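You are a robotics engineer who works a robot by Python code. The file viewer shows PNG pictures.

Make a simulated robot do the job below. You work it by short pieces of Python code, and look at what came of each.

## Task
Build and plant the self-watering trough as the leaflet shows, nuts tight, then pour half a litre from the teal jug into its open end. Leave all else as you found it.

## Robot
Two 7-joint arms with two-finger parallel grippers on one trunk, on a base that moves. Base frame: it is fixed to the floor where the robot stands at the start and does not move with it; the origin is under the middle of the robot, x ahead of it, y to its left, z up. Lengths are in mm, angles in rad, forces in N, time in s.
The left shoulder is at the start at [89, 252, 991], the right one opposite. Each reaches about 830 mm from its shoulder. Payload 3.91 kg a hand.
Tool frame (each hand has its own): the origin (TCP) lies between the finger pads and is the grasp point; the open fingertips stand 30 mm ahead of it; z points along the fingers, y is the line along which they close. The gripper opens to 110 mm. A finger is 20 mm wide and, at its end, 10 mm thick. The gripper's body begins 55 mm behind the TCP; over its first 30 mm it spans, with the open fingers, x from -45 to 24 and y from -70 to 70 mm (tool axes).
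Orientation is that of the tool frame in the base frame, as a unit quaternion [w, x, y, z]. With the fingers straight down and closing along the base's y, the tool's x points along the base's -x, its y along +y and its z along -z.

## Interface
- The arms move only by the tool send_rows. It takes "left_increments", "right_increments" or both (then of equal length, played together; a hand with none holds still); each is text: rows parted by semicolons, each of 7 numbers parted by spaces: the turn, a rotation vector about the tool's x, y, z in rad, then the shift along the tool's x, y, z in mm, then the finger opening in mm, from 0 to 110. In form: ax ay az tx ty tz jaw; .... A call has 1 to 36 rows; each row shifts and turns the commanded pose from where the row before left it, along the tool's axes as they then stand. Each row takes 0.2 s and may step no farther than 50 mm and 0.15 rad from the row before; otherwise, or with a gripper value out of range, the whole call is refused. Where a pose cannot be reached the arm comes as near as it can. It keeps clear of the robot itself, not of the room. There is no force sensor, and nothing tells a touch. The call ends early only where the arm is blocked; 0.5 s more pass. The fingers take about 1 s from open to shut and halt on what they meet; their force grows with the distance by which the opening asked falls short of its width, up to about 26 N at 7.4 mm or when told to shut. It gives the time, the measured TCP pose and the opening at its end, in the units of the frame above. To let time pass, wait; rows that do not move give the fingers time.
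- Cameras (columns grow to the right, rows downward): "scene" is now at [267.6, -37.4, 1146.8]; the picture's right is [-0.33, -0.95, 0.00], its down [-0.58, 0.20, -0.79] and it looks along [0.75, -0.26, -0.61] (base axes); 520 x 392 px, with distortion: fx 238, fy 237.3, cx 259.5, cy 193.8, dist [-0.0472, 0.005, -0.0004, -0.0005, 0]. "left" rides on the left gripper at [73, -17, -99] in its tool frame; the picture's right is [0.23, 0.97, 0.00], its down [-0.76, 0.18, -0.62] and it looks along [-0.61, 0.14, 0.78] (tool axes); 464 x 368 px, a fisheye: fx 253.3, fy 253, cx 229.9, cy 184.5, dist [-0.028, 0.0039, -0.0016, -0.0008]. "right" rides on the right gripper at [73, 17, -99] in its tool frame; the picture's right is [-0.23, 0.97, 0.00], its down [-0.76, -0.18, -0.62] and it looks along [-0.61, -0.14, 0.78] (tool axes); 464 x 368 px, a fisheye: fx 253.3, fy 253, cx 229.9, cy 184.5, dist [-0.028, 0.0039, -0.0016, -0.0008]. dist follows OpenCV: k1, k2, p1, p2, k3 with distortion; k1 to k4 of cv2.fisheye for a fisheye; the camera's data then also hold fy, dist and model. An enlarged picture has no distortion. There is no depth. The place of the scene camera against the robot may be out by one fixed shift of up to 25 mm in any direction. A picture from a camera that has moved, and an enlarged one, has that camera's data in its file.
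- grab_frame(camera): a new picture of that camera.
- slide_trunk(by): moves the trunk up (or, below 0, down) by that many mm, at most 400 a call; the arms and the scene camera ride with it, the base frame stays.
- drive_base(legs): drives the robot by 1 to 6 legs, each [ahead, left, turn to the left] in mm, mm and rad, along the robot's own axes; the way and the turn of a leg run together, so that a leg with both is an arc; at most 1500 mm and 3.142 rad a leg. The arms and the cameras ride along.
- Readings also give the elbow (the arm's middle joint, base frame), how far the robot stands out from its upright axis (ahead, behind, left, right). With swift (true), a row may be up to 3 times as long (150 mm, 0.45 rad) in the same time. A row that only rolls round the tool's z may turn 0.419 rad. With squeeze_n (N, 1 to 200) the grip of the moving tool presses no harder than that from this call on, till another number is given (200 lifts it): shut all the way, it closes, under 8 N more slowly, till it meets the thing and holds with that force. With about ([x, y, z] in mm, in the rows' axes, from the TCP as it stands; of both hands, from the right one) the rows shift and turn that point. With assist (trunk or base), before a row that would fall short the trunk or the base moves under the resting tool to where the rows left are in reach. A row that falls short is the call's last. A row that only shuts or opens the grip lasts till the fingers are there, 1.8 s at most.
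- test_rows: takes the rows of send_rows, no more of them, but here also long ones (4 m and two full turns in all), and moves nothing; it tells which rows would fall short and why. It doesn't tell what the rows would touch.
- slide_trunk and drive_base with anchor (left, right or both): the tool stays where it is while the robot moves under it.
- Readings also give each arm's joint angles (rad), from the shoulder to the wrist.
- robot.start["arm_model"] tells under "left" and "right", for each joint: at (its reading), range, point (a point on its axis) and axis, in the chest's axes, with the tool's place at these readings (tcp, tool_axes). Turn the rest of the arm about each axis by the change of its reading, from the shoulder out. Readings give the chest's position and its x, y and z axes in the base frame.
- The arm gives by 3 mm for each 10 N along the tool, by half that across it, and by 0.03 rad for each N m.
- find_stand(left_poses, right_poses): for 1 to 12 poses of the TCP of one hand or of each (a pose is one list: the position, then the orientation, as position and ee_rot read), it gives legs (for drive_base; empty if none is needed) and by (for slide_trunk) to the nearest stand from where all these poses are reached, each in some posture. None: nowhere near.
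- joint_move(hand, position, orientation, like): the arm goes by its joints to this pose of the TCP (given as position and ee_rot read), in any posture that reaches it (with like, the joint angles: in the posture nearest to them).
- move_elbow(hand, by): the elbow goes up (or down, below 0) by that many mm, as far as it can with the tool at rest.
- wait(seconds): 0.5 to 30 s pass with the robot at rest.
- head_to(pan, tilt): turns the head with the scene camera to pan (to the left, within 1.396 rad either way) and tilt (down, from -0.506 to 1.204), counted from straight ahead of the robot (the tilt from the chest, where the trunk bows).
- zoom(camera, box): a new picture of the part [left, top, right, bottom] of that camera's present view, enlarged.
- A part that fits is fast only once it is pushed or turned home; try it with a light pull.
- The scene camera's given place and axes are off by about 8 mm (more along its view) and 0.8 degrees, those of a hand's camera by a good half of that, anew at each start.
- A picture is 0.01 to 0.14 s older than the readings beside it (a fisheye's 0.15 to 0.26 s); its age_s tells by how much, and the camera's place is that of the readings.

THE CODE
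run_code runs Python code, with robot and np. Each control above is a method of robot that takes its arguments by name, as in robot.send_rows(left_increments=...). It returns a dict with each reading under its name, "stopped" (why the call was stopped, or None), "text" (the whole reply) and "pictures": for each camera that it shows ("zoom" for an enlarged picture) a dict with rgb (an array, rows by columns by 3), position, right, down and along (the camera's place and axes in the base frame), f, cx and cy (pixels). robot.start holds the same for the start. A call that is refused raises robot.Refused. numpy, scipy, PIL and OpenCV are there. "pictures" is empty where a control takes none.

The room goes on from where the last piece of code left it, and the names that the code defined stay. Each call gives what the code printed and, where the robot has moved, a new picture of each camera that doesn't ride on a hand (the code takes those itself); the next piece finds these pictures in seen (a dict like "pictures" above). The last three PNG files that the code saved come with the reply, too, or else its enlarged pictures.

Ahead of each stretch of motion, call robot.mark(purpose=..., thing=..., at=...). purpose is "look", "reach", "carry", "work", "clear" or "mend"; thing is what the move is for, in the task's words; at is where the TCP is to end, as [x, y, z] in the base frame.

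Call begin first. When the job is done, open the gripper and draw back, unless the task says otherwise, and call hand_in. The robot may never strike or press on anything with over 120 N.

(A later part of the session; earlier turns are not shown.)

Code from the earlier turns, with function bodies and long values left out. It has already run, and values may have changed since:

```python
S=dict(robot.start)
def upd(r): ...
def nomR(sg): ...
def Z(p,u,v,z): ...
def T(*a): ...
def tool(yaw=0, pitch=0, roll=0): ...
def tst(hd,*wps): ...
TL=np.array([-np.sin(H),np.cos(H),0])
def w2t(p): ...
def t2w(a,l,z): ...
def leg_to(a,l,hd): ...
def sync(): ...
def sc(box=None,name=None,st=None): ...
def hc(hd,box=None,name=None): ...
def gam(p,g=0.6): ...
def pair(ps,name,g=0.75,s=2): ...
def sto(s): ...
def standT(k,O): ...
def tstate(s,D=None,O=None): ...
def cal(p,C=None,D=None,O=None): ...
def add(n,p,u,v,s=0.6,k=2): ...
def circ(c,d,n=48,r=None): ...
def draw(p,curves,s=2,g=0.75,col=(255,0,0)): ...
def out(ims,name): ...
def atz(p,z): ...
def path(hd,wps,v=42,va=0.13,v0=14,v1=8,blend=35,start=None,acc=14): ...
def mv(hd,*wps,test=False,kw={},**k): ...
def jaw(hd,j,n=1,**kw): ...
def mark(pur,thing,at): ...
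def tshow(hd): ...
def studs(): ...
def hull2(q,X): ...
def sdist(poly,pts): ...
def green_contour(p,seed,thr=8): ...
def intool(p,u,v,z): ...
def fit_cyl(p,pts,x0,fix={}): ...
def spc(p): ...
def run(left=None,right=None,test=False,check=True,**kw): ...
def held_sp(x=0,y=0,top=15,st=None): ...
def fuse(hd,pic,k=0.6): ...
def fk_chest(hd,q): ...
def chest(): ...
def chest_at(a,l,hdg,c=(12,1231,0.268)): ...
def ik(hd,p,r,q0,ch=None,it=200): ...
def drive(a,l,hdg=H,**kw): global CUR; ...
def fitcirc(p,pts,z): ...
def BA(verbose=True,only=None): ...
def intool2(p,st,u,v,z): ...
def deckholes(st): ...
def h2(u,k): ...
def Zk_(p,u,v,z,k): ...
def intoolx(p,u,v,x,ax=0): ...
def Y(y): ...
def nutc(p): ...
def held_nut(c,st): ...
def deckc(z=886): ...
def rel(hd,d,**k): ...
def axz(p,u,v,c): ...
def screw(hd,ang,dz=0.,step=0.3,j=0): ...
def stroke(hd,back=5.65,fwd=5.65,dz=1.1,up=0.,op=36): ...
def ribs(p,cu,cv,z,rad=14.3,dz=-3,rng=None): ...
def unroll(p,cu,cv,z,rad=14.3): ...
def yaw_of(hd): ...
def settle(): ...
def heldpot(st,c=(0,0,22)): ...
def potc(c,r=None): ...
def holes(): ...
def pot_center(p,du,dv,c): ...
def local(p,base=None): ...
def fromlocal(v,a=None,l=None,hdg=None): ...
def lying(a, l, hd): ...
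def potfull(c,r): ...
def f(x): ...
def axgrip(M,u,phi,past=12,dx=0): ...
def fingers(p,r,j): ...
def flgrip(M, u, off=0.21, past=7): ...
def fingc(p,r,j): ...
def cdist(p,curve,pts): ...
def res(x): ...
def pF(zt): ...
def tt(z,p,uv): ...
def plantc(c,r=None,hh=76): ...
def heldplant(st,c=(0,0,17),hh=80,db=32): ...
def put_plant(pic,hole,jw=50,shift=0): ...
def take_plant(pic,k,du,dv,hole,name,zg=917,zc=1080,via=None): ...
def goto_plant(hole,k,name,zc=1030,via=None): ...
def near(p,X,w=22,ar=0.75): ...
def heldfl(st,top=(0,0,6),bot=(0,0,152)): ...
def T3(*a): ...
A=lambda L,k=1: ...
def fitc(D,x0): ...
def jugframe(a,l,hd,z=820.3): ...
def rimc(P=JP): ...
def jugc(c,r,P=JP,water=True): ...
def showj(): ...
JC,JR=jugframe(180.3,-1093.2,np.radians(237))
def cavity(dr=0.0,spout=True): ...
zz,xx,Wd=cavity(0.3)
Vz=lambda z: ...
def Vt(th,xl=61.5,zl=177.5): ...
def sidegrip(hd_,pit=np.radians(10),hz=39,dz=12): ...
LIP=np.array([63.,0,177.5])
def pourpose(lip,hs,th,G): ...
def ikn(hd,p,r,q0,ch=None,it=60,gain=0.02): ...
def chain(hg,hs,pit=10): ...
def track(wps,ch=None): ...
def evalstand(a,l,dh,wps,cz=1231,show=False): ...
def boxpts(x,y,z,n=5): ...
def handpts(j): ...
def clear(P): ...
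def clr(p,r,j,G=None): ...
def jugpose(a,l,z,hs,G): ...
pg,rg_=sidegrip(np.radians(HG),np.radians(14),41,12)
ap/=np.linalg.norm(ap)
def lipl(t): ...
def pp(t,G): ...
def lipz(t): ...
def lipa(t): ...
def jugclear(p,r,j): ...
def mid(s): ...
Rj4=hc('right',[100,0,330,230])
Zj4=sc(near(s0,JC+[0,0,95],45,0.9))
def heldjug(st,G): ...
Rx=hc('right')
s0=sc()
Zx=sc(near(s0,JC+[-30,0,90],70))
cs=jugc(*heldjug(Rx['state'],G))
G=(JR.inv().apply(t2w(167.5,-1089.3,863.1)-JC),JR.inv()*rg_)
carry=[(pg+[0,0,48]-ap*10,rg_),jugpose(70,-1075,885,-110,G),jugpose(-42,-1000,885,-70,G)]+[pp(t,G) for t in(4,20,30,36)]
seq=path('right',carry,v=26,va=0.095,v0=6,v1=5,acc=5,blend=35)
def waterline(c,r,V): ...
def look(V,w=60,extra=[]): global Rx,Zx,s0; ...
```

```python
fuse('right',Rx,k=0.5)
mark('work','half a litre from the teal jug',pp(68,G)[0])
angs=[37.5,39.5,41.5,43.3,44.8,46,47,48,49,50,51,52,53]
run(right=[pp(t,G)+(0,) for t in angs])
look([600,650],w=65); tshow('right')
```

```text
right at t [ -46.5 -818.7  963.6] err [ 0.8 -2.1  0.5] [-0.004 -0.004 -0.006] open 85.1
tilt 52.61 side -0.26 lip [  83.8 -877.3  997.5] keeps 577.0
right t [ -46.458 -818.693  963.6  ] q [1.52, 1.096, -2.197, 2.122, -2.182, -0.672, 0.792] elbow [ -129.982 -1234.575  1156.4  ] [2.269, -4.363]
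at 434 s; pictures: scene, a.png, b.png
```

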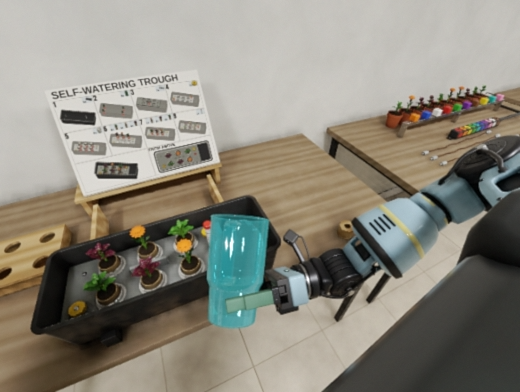

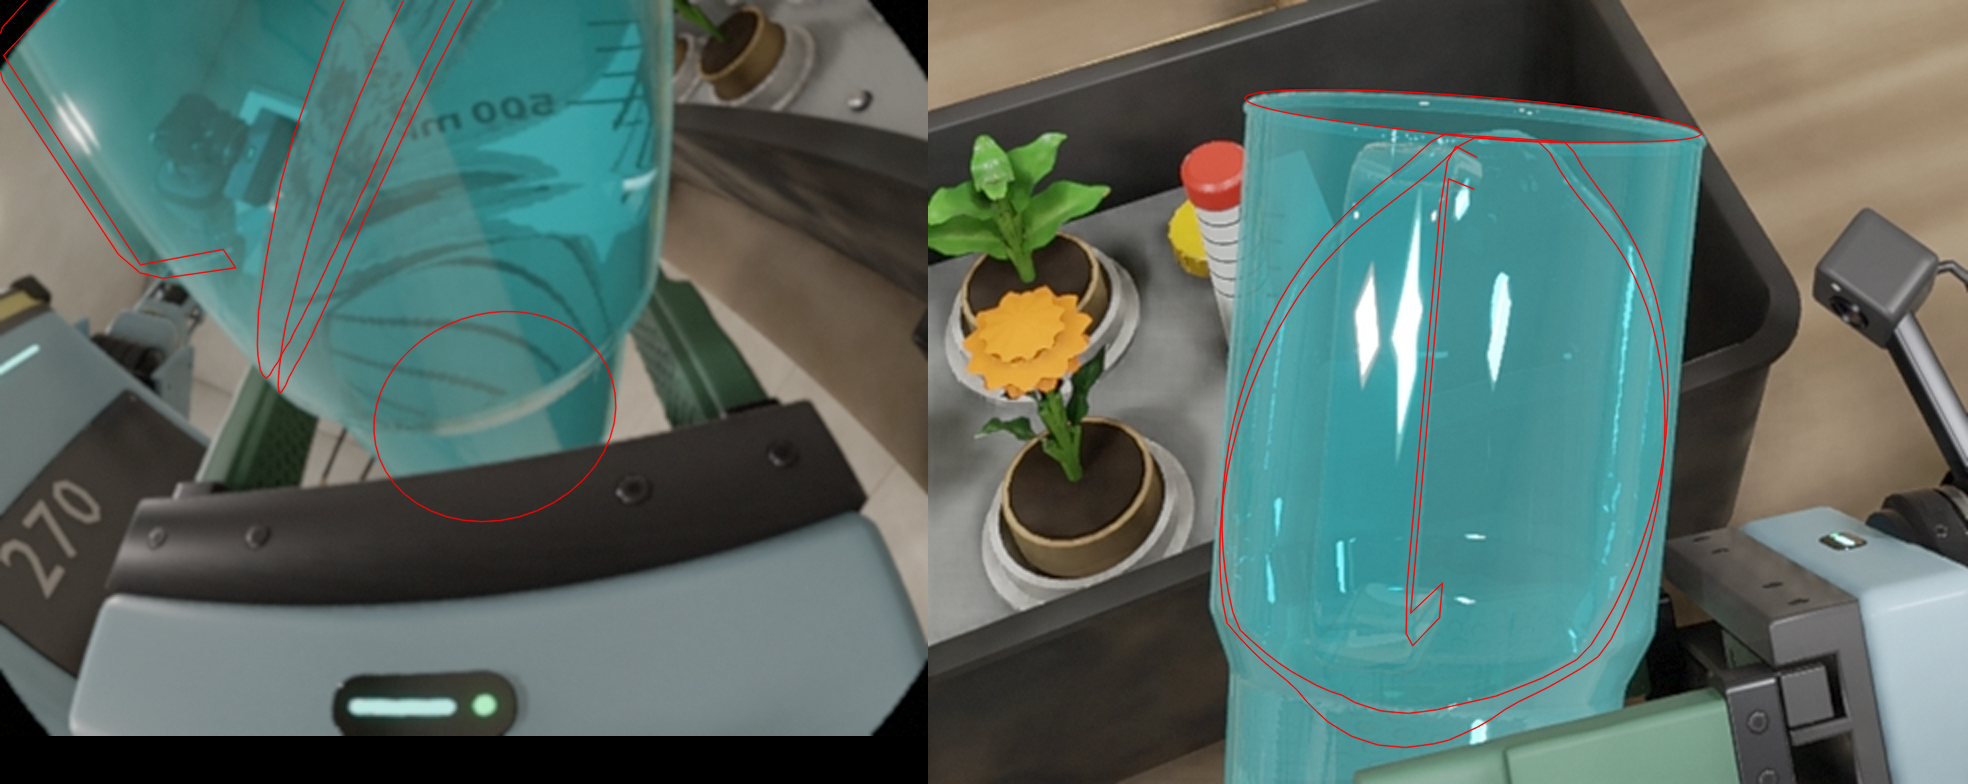

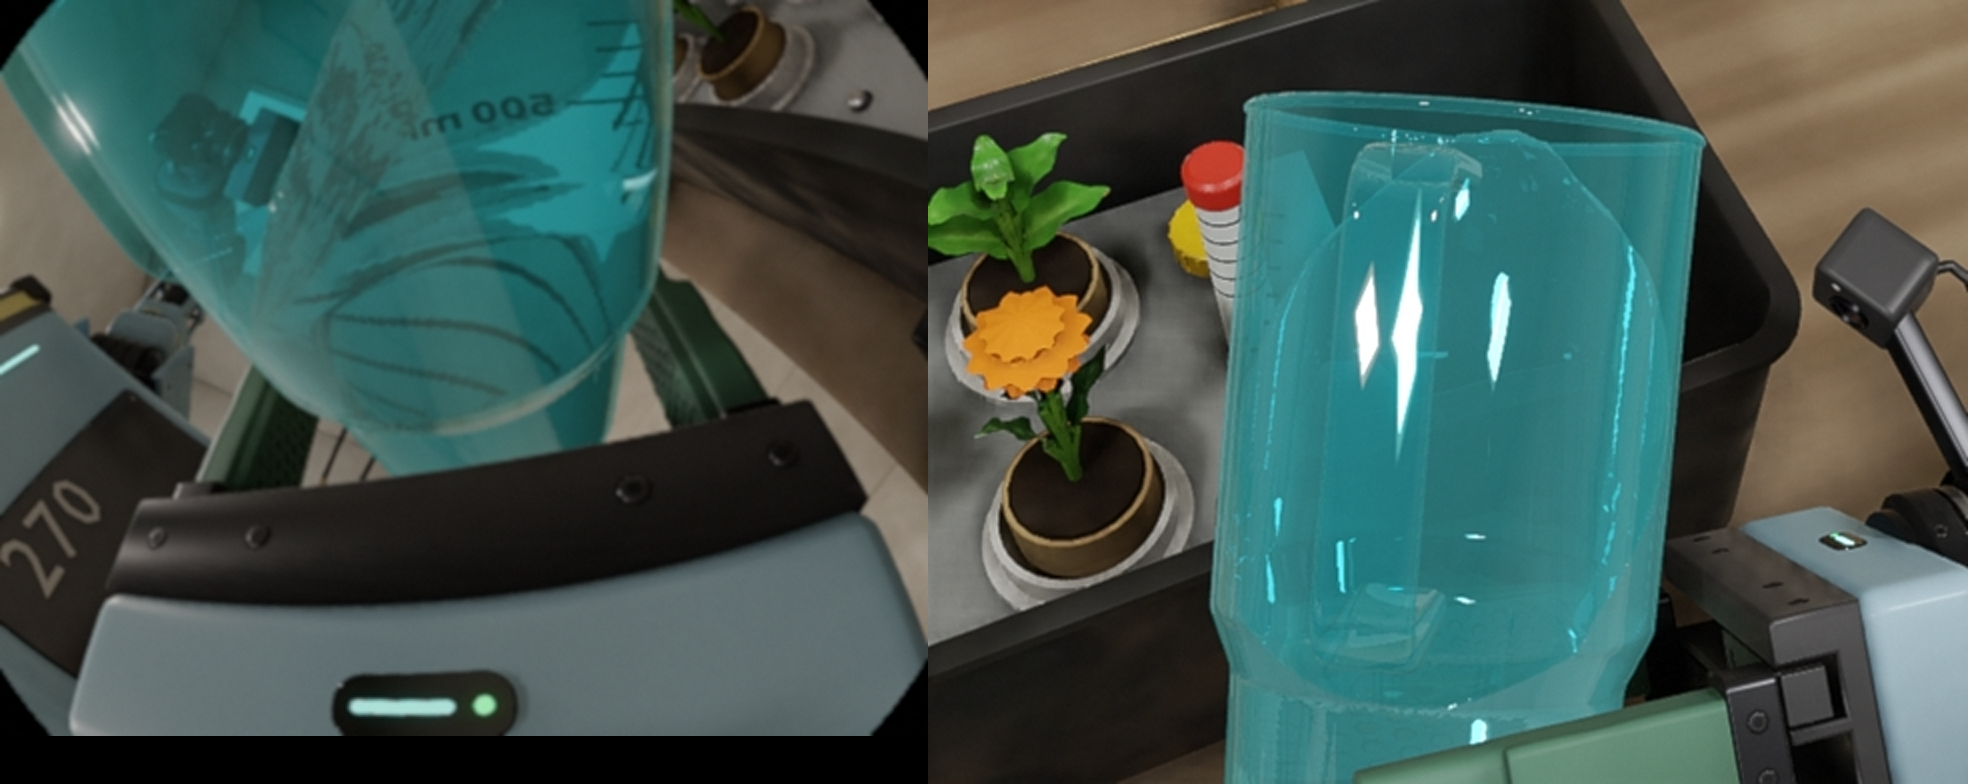

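```python
upd(robot.wait(seconds=1.0))
look([575,625],w=65)
Zw_=sc([150,180,340,392]); Rz_=hc('right',[300,0,464,184])
out([draw(Zw_,[],g=0.8),draw(Rz_,[],g=0.7)],'b.png')
```

```text
tilt 52.57 side -0.25 lip [  83.7 -877.4  997.4] keeps 577.0
at 441 s; pictures: scene, a.png, b.png
```

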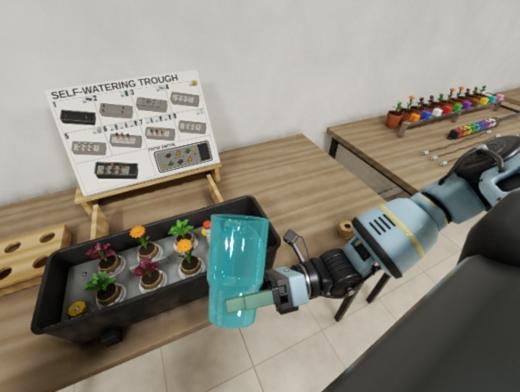

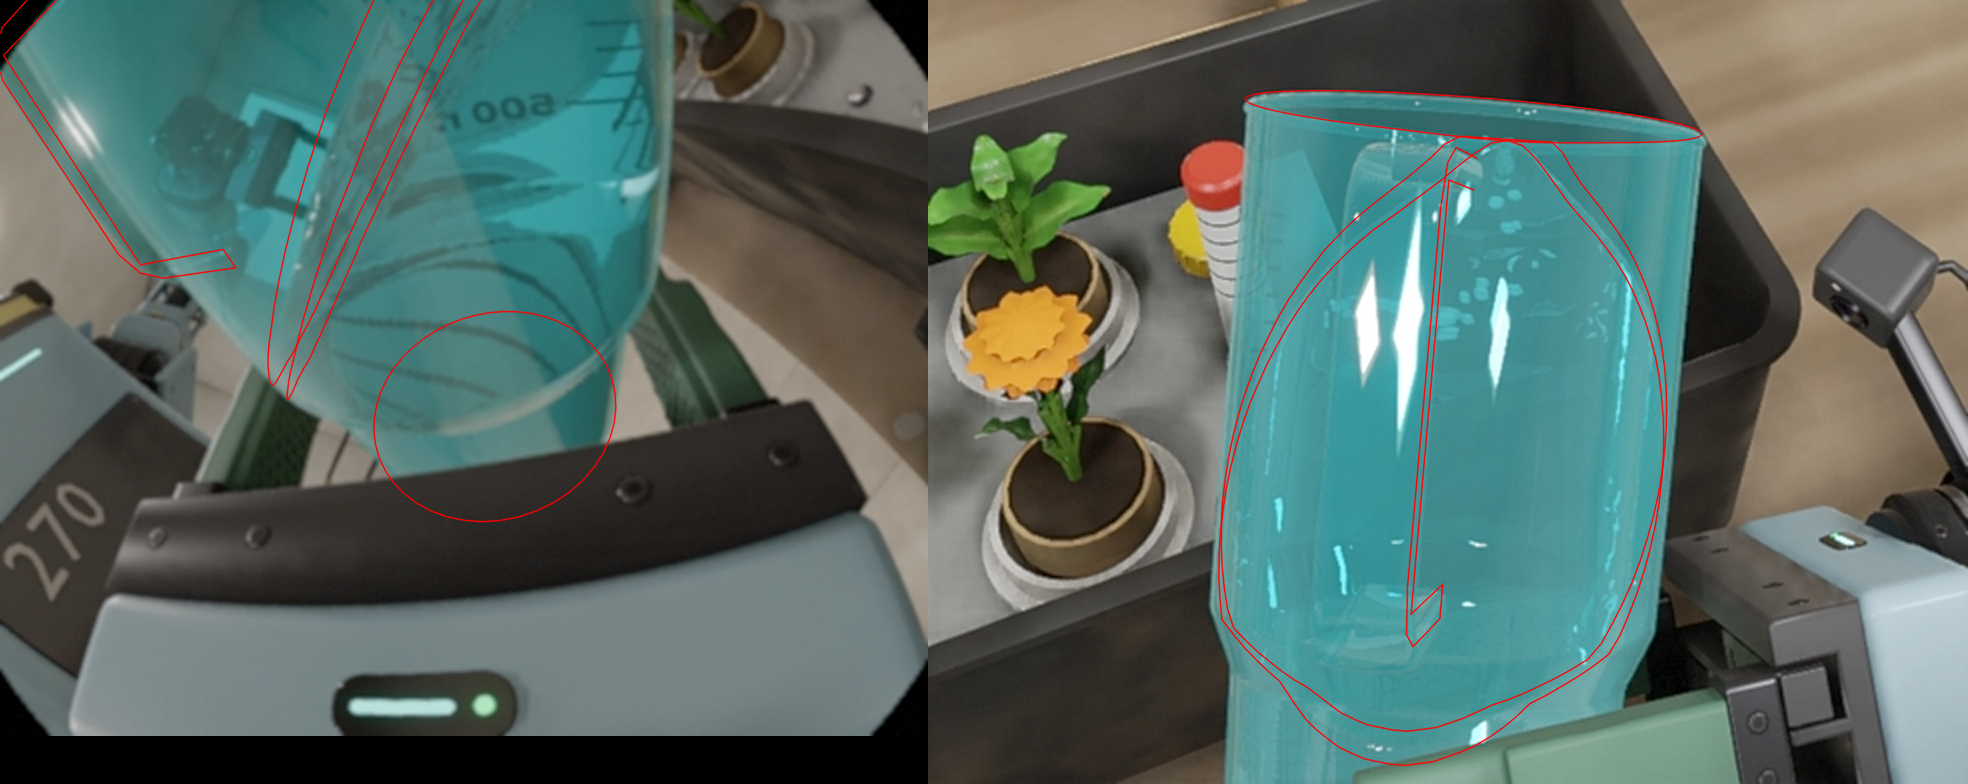

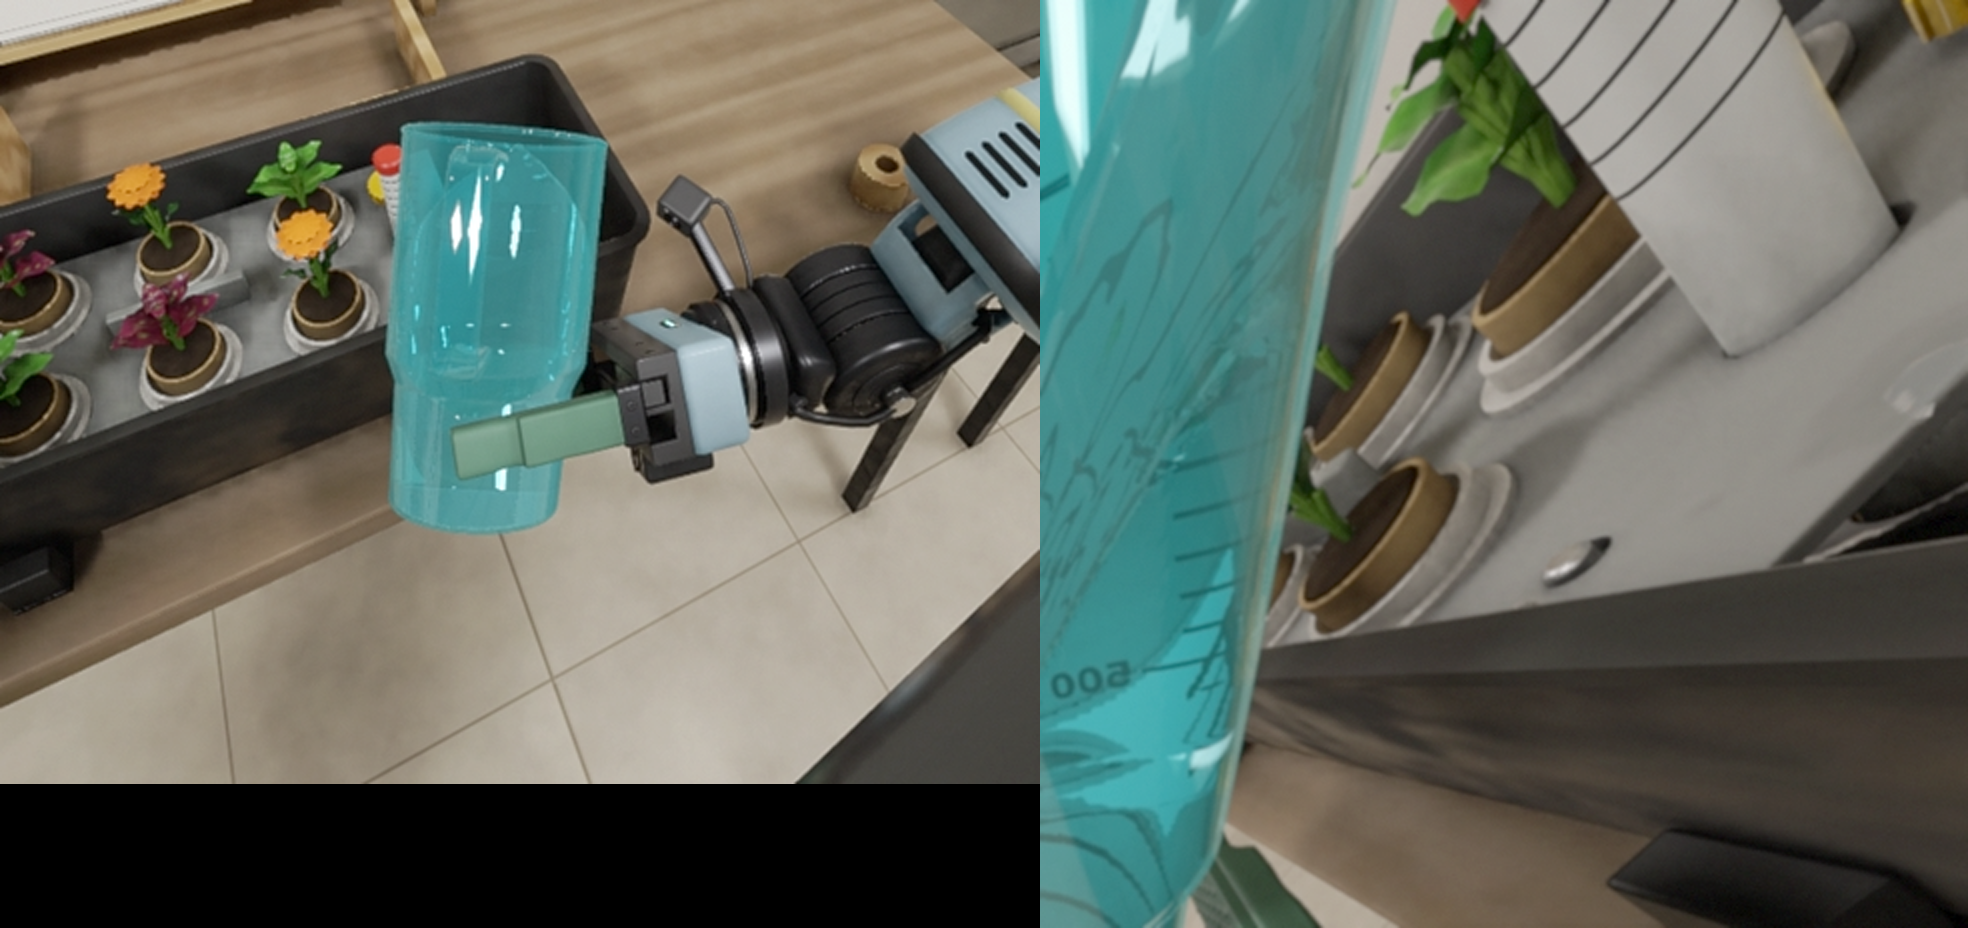

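```python
Ra_=hc('right',[384,130,464,290]); Rb_=hc('right',[384,0,464,110]); Za_=sc([255,180,375,300]); Zb_=sc([190,180,300,262])
out([draw(Ra_,[],g=0.7),draw(Rb_,[],g=0.7)],'a.png'); out([draw(Za_,[],g=0.8,s=1.9),draw(Zb_,[],g=0.6,s=1.9)],'b.png')
print(w2t(Z(Rx,908,425,820.3)), w2t(Z(Rz_,880,385,887.5)), S['time_s'])
```

```text
[   4.382 -837.893  820.3  ] [  99.465 -835.501  887.5  ] 439.0
at 445 s; pictures: a.png, b.png
```

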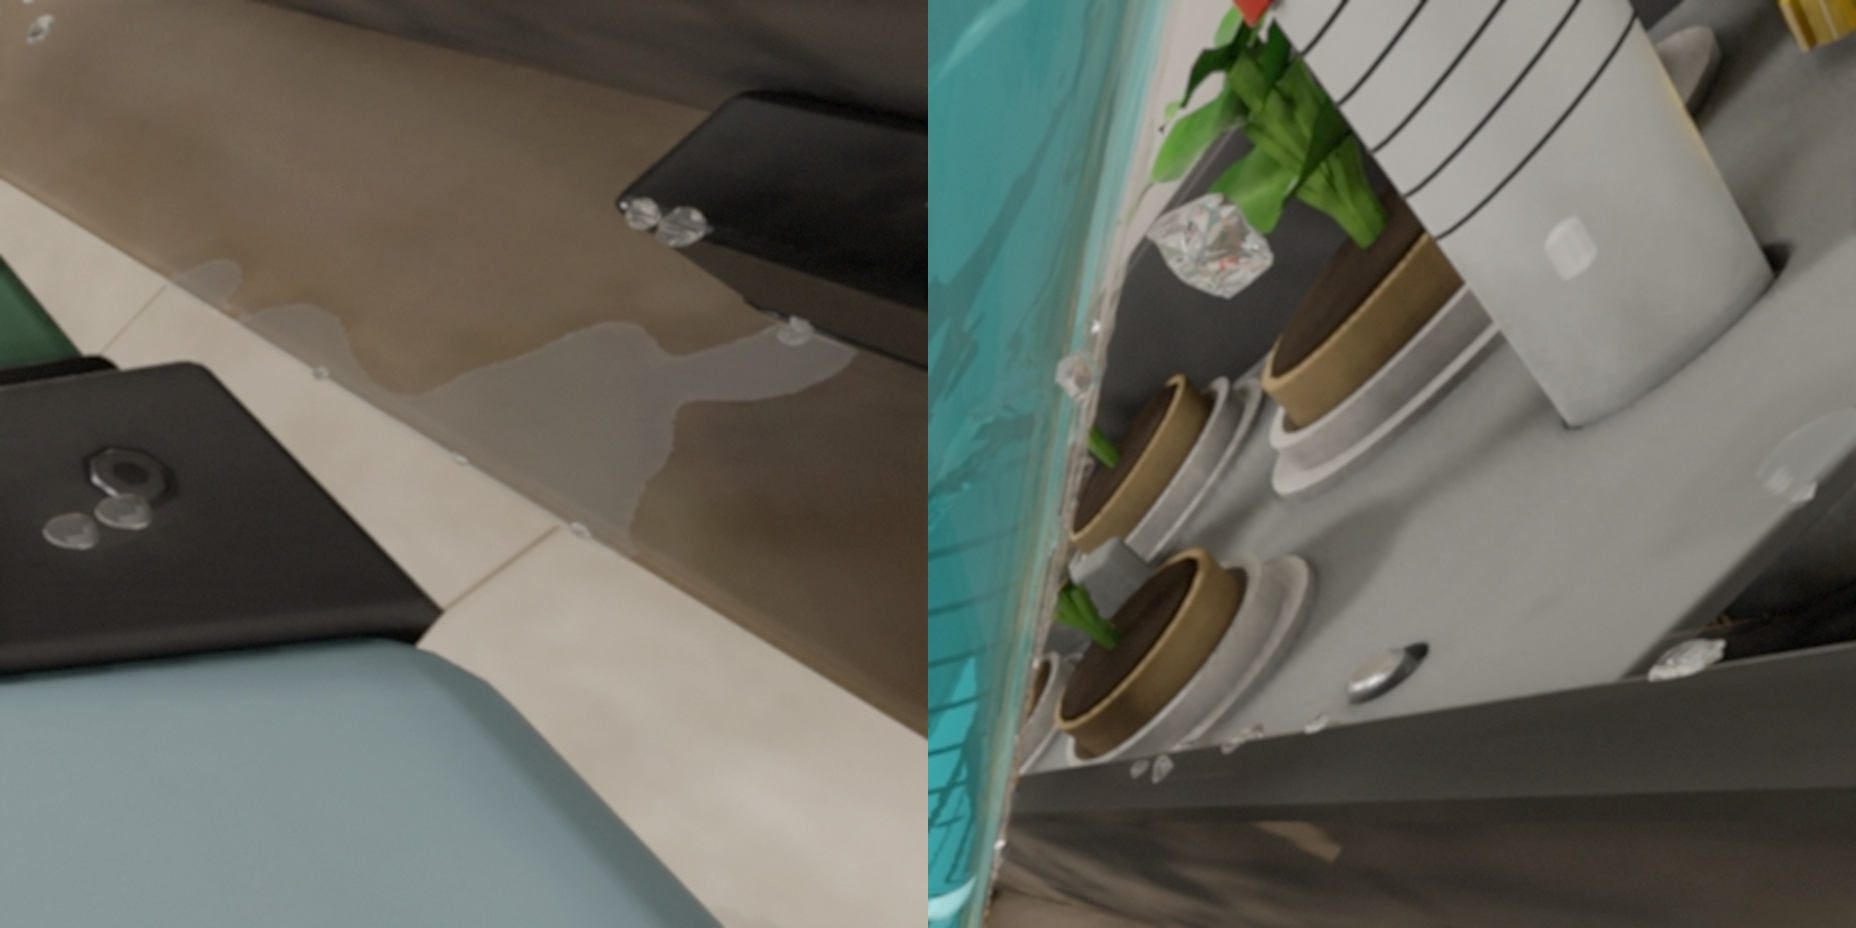

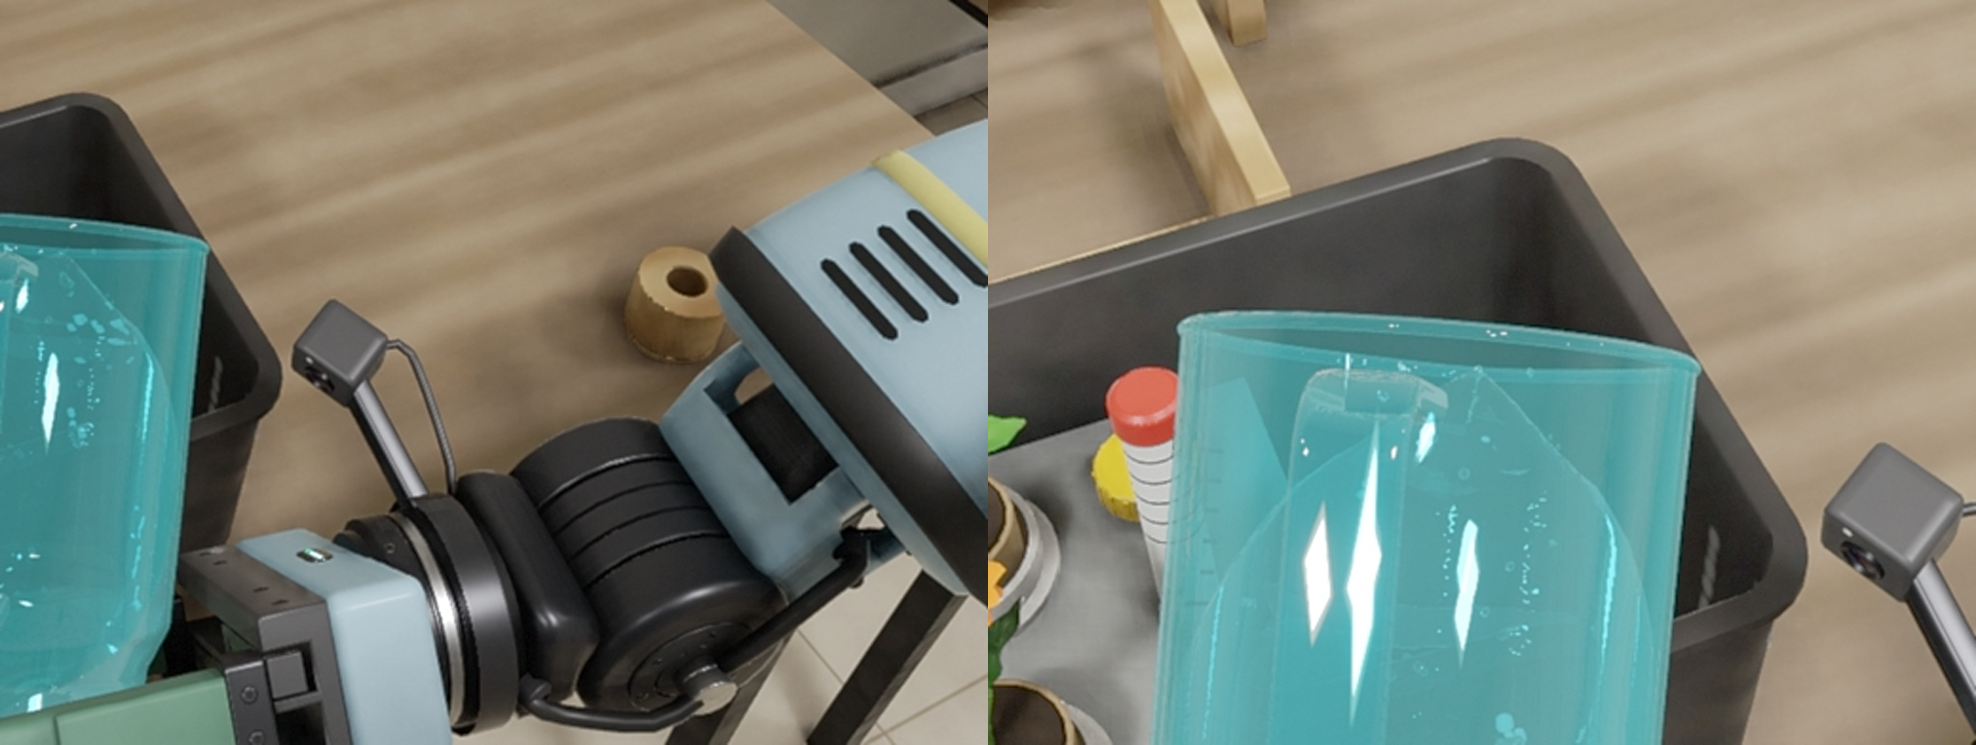

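```python
mark('mend','teal jug',pp(43,G)[0])
run(right=[pp(t,G)+(0,) for t in (50,46,43,42)],check=False)
upd(robot.wait(seconds=1.0))
look([560,610],w=65)
Ra_=hc('right',[364,130,464,290]); Zw_=sc([150,230,340,392]); out([draw(Ra_,[],g=0.7),draw(Zw_,[],g=0.8)],'c.png')
```

```text
right at t [ -41.5 -822.2  956.9] err [ 0.8 -0.5 -0.5] [-0.002 -0.001  0.003] open 85.1
tilt 42.14 side -0.05 lip [  81.3 -877.7 1017.6] keeps 754.0
at 450 s; pictures: scene, a.png, b.png, c.png
```

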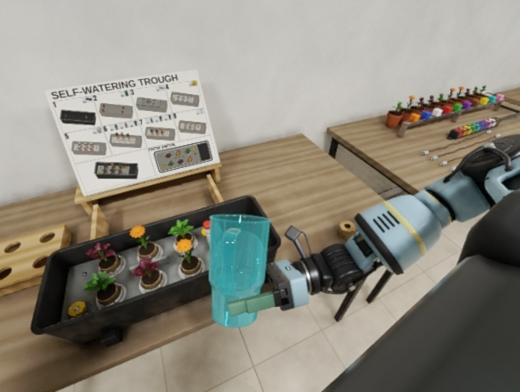

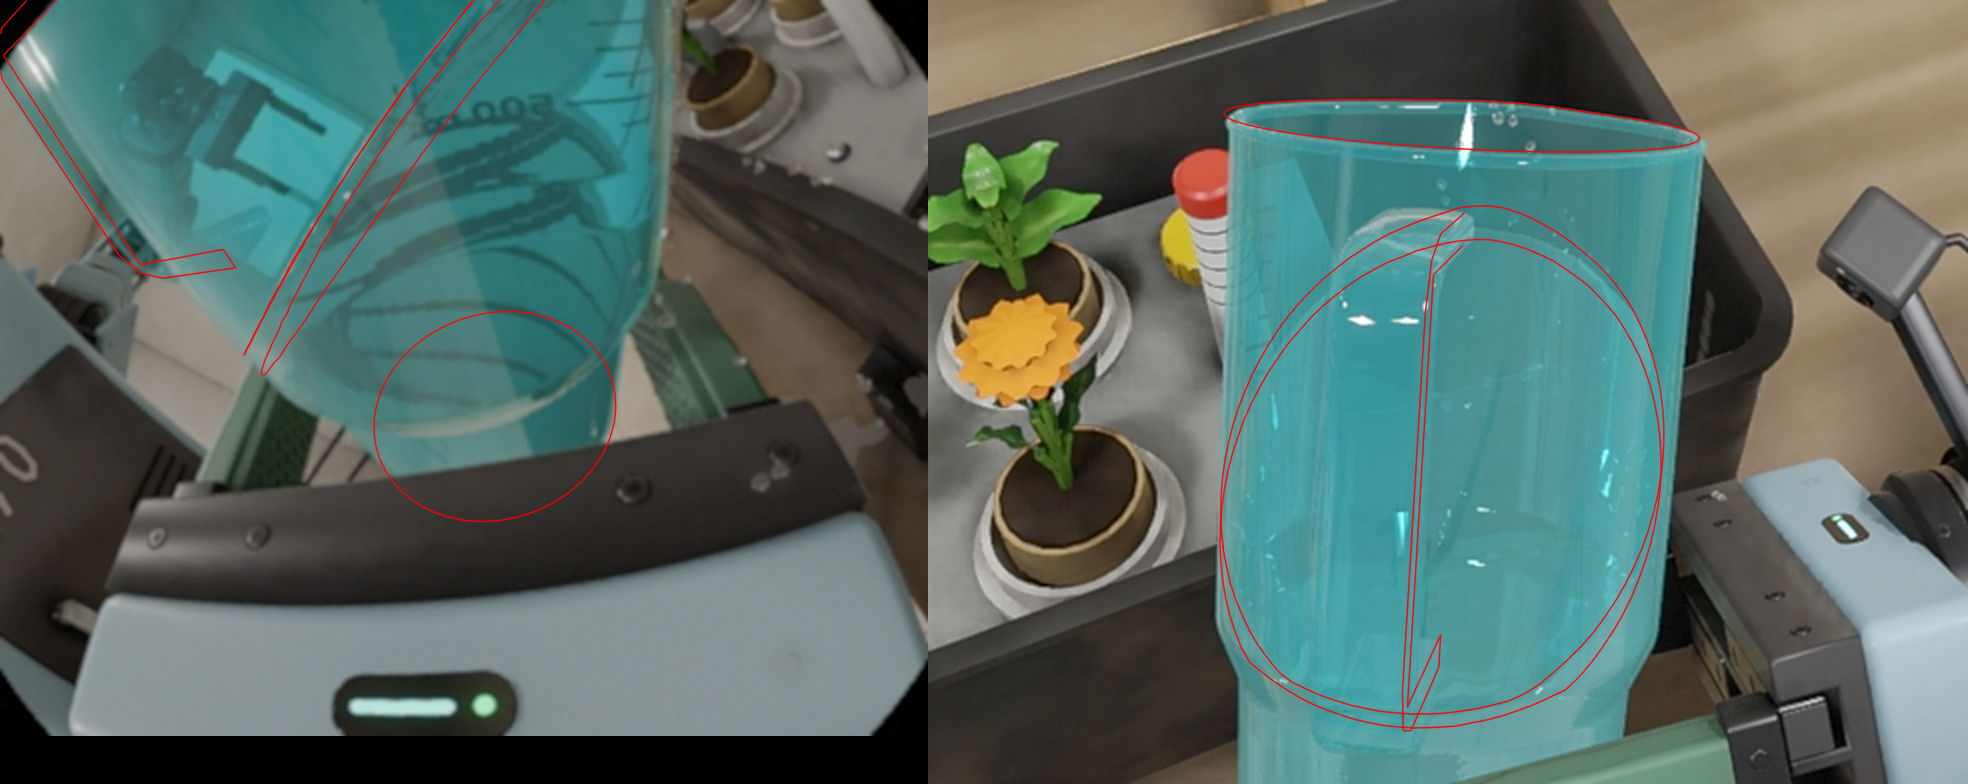

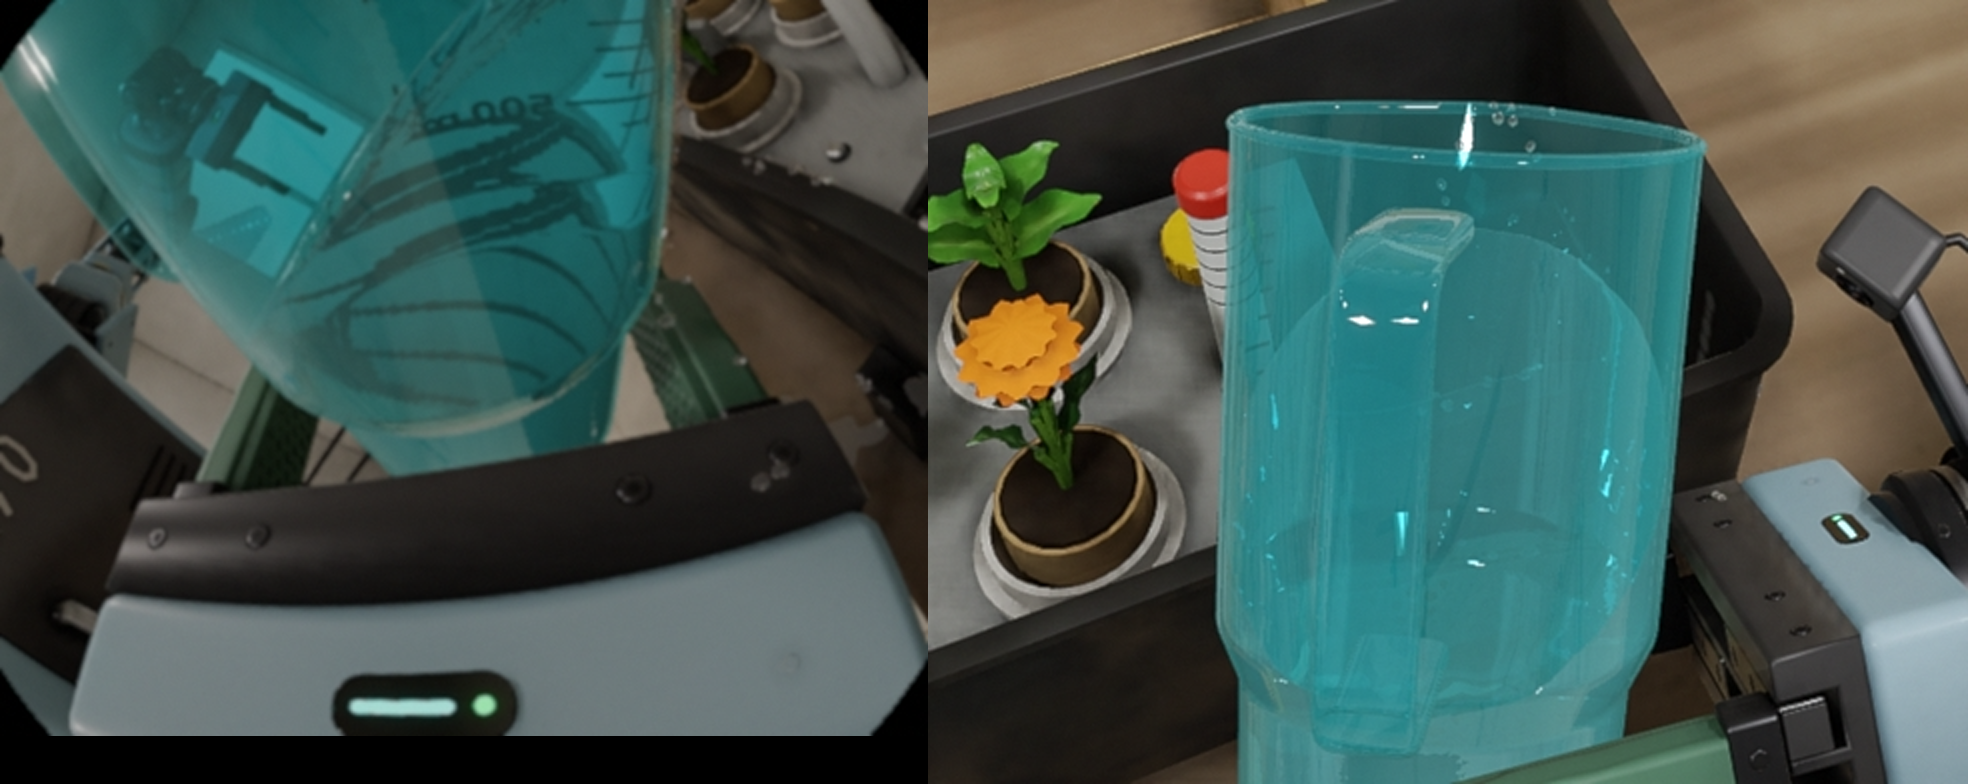

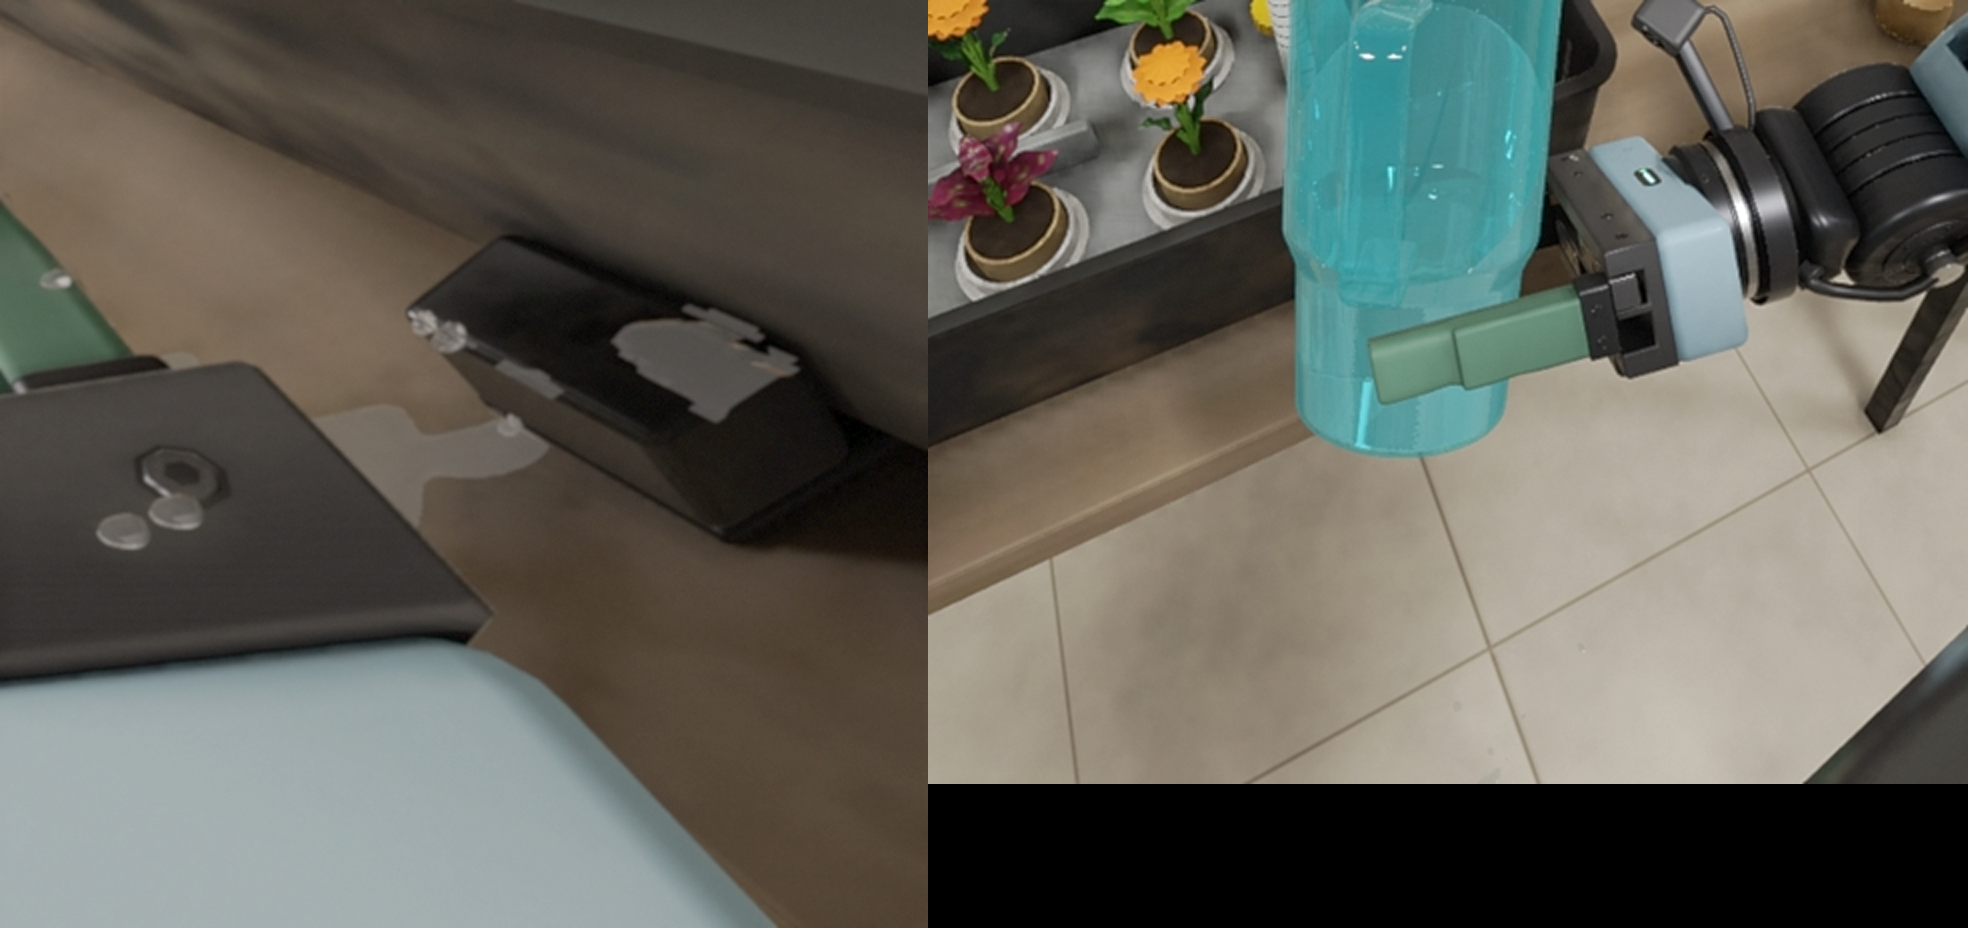

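```python
TH=np.arange(30,85,0.5); VE=np.array([Vt(np.radians(t)) for t in TH])
def simp(angs,th0,V0,k_,n,off=0,dth=0,extra=0.5,trace=False):
    tt=np.arange(0,0.2*len(angs)+extra,0.01); th=np.interp(tt-0.25,np.arange(len(angs)+1)*0.2,[th0]+list(angs))+dth; V=V0; tr=[]
    for t,a in zip(tt,th):
        E=max(0,V-np.interp(a,TH,VE)-off); q=k_*E**n; V-=q*0.01; tr.append((t,a,V,q))
    return np.array(tr) if trace else round(V)
MODELS=[(0.0015,2.5,0),(0.011,2.0,2),(0.06,1.5,5),(0.089,1.5,10)]
for m in MODELS: print(m,[simp(angs,36,695,*m,dth=-0.3,extra=e) for e in(0.45,5.3,13.5)],'seen 640 597 587')
def prof(end):
    a=[45,49,53,55.5]; tail=np.array([0.6,0.55,0.5,0.45,0.4,0.35,0.3,0.3,0.25]); s=(end-tail.sum()-55.5)/15
    a+=list(55.5+s*np.arange(1,16)); a+=list(a[-1]+np.cumsum(tail)); return a+[end]*2+[end-3,end-8,end-14,end-20,end-24,end-26]
for end in(70,70.5,71,71.5):
    print(end,len(prof(end)),[simp(prof(end),42,587,*m,dth=-0.2) for m in MODELS])
print(simp(prof(71),42,587,*MODELS[0],dth=-0.2,trace=True)[::30].round(1))
seq=[pp(t,G)+(0,) for t in prof(71)]
print(min((c[0][::-1] for w in seq for c in clr(w[0],w[1],85,G)))); run(right=seq,test=True)
```

```text
(0.0015, 2.5, 0) [639, 593, 585] seen 640 597 587
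(0.011, 2.0, 2) [644, 591, 583] seen 640 597 587
(0.06, 1.5, 5) [657, 595, 584] seen 640 597 587
(0.089, 1.5, 10) [650, 593, 587] seen 640 597 587
70 36 [221, 225, 250, 234]
70.5 36 [210, 214, 239, 222]
71 36 [199, 203, 228, 212]
71.5 36 [189, 192, 217, 201]
[[  0.   41.8 587.    0. ]
 [  0.3  42.6 587.    0. ]
 [  0.6  47.8 587.    0. ]
 [  0.9  53.4 586.8   5.2]
 [  1.2  55.9 576.4  52.3]
 [  1.5  57.1 558.1  67.9]
 [  1.8  58.2 536.   78.8]
 [  2.1  59.4 511.   86.9]
 [  2.4  60.6 483.9  93.4]
 [  2.7  61.8 455.2  97.6]
 [  3.   63.  425.5  99.7]
 [  3.3  64.2 395.5 100. ]
 [  3.6  65.3 365.6  99.3]
 [  3.9  66.5 336.   97.9]
 [  4.2  67.6 307.6  88. ]
 [  4.5  68.4 283.3  74.9]
 [  4.8  69.1 262.6  64. ]
 [  5.1  69.7 244.9  54.6]
 [  5.4  70.2 229.8  46. ]
 [  5.7  70.6 217.   39.9]
 [  6.   70.8 206.4  29.4]
 [  6.3  70.  199.6   6.8]
 [  6.6  64.  199.4   0. ]
 [  6.9  55.3 199.4   0. ]
 [  7.2  47.8 199.4   0. ]
 [  7.5  44.8 199.4   0. ]]
(15, 'near')
36 rows: every row is in reach
at 454 s; pictures: scene
```

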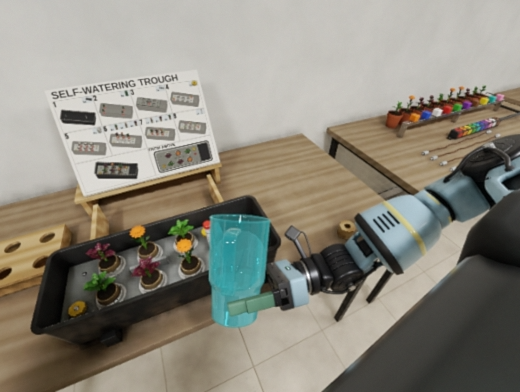

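```python
def lipl(t): return np.interp(t,[0,20,43,55],[-900,-886,-877,-874.5])
seq=[pp(t,G)+(0,) for t in prof(71.4)]
mark('work','half a litre from the teal jug',pp(71.4,G)[0])
run(right=seq,check=False)
upd(robot.wait(seconds=1.0))
look([170,220],w=70)
Ra_=hc('right',[364,130,464,290]); Zw_=sc([150,170,340,392]); out([draw(Ra_,[],g=0.7),draw(Zw_,[],g=0.8)],'c.png')
```

```text
right at t [ -42.7 -818.3  958.7] err [ 0.2  0.7 -0.3] [-0.002 -0.     0.001] open 85.0
tilt 45.58 side -0.04 lip [  83.3 -875.2 1011.1] keeps 700.0
at 462 s; pictures: scene, a.png, b.png, c.png
```

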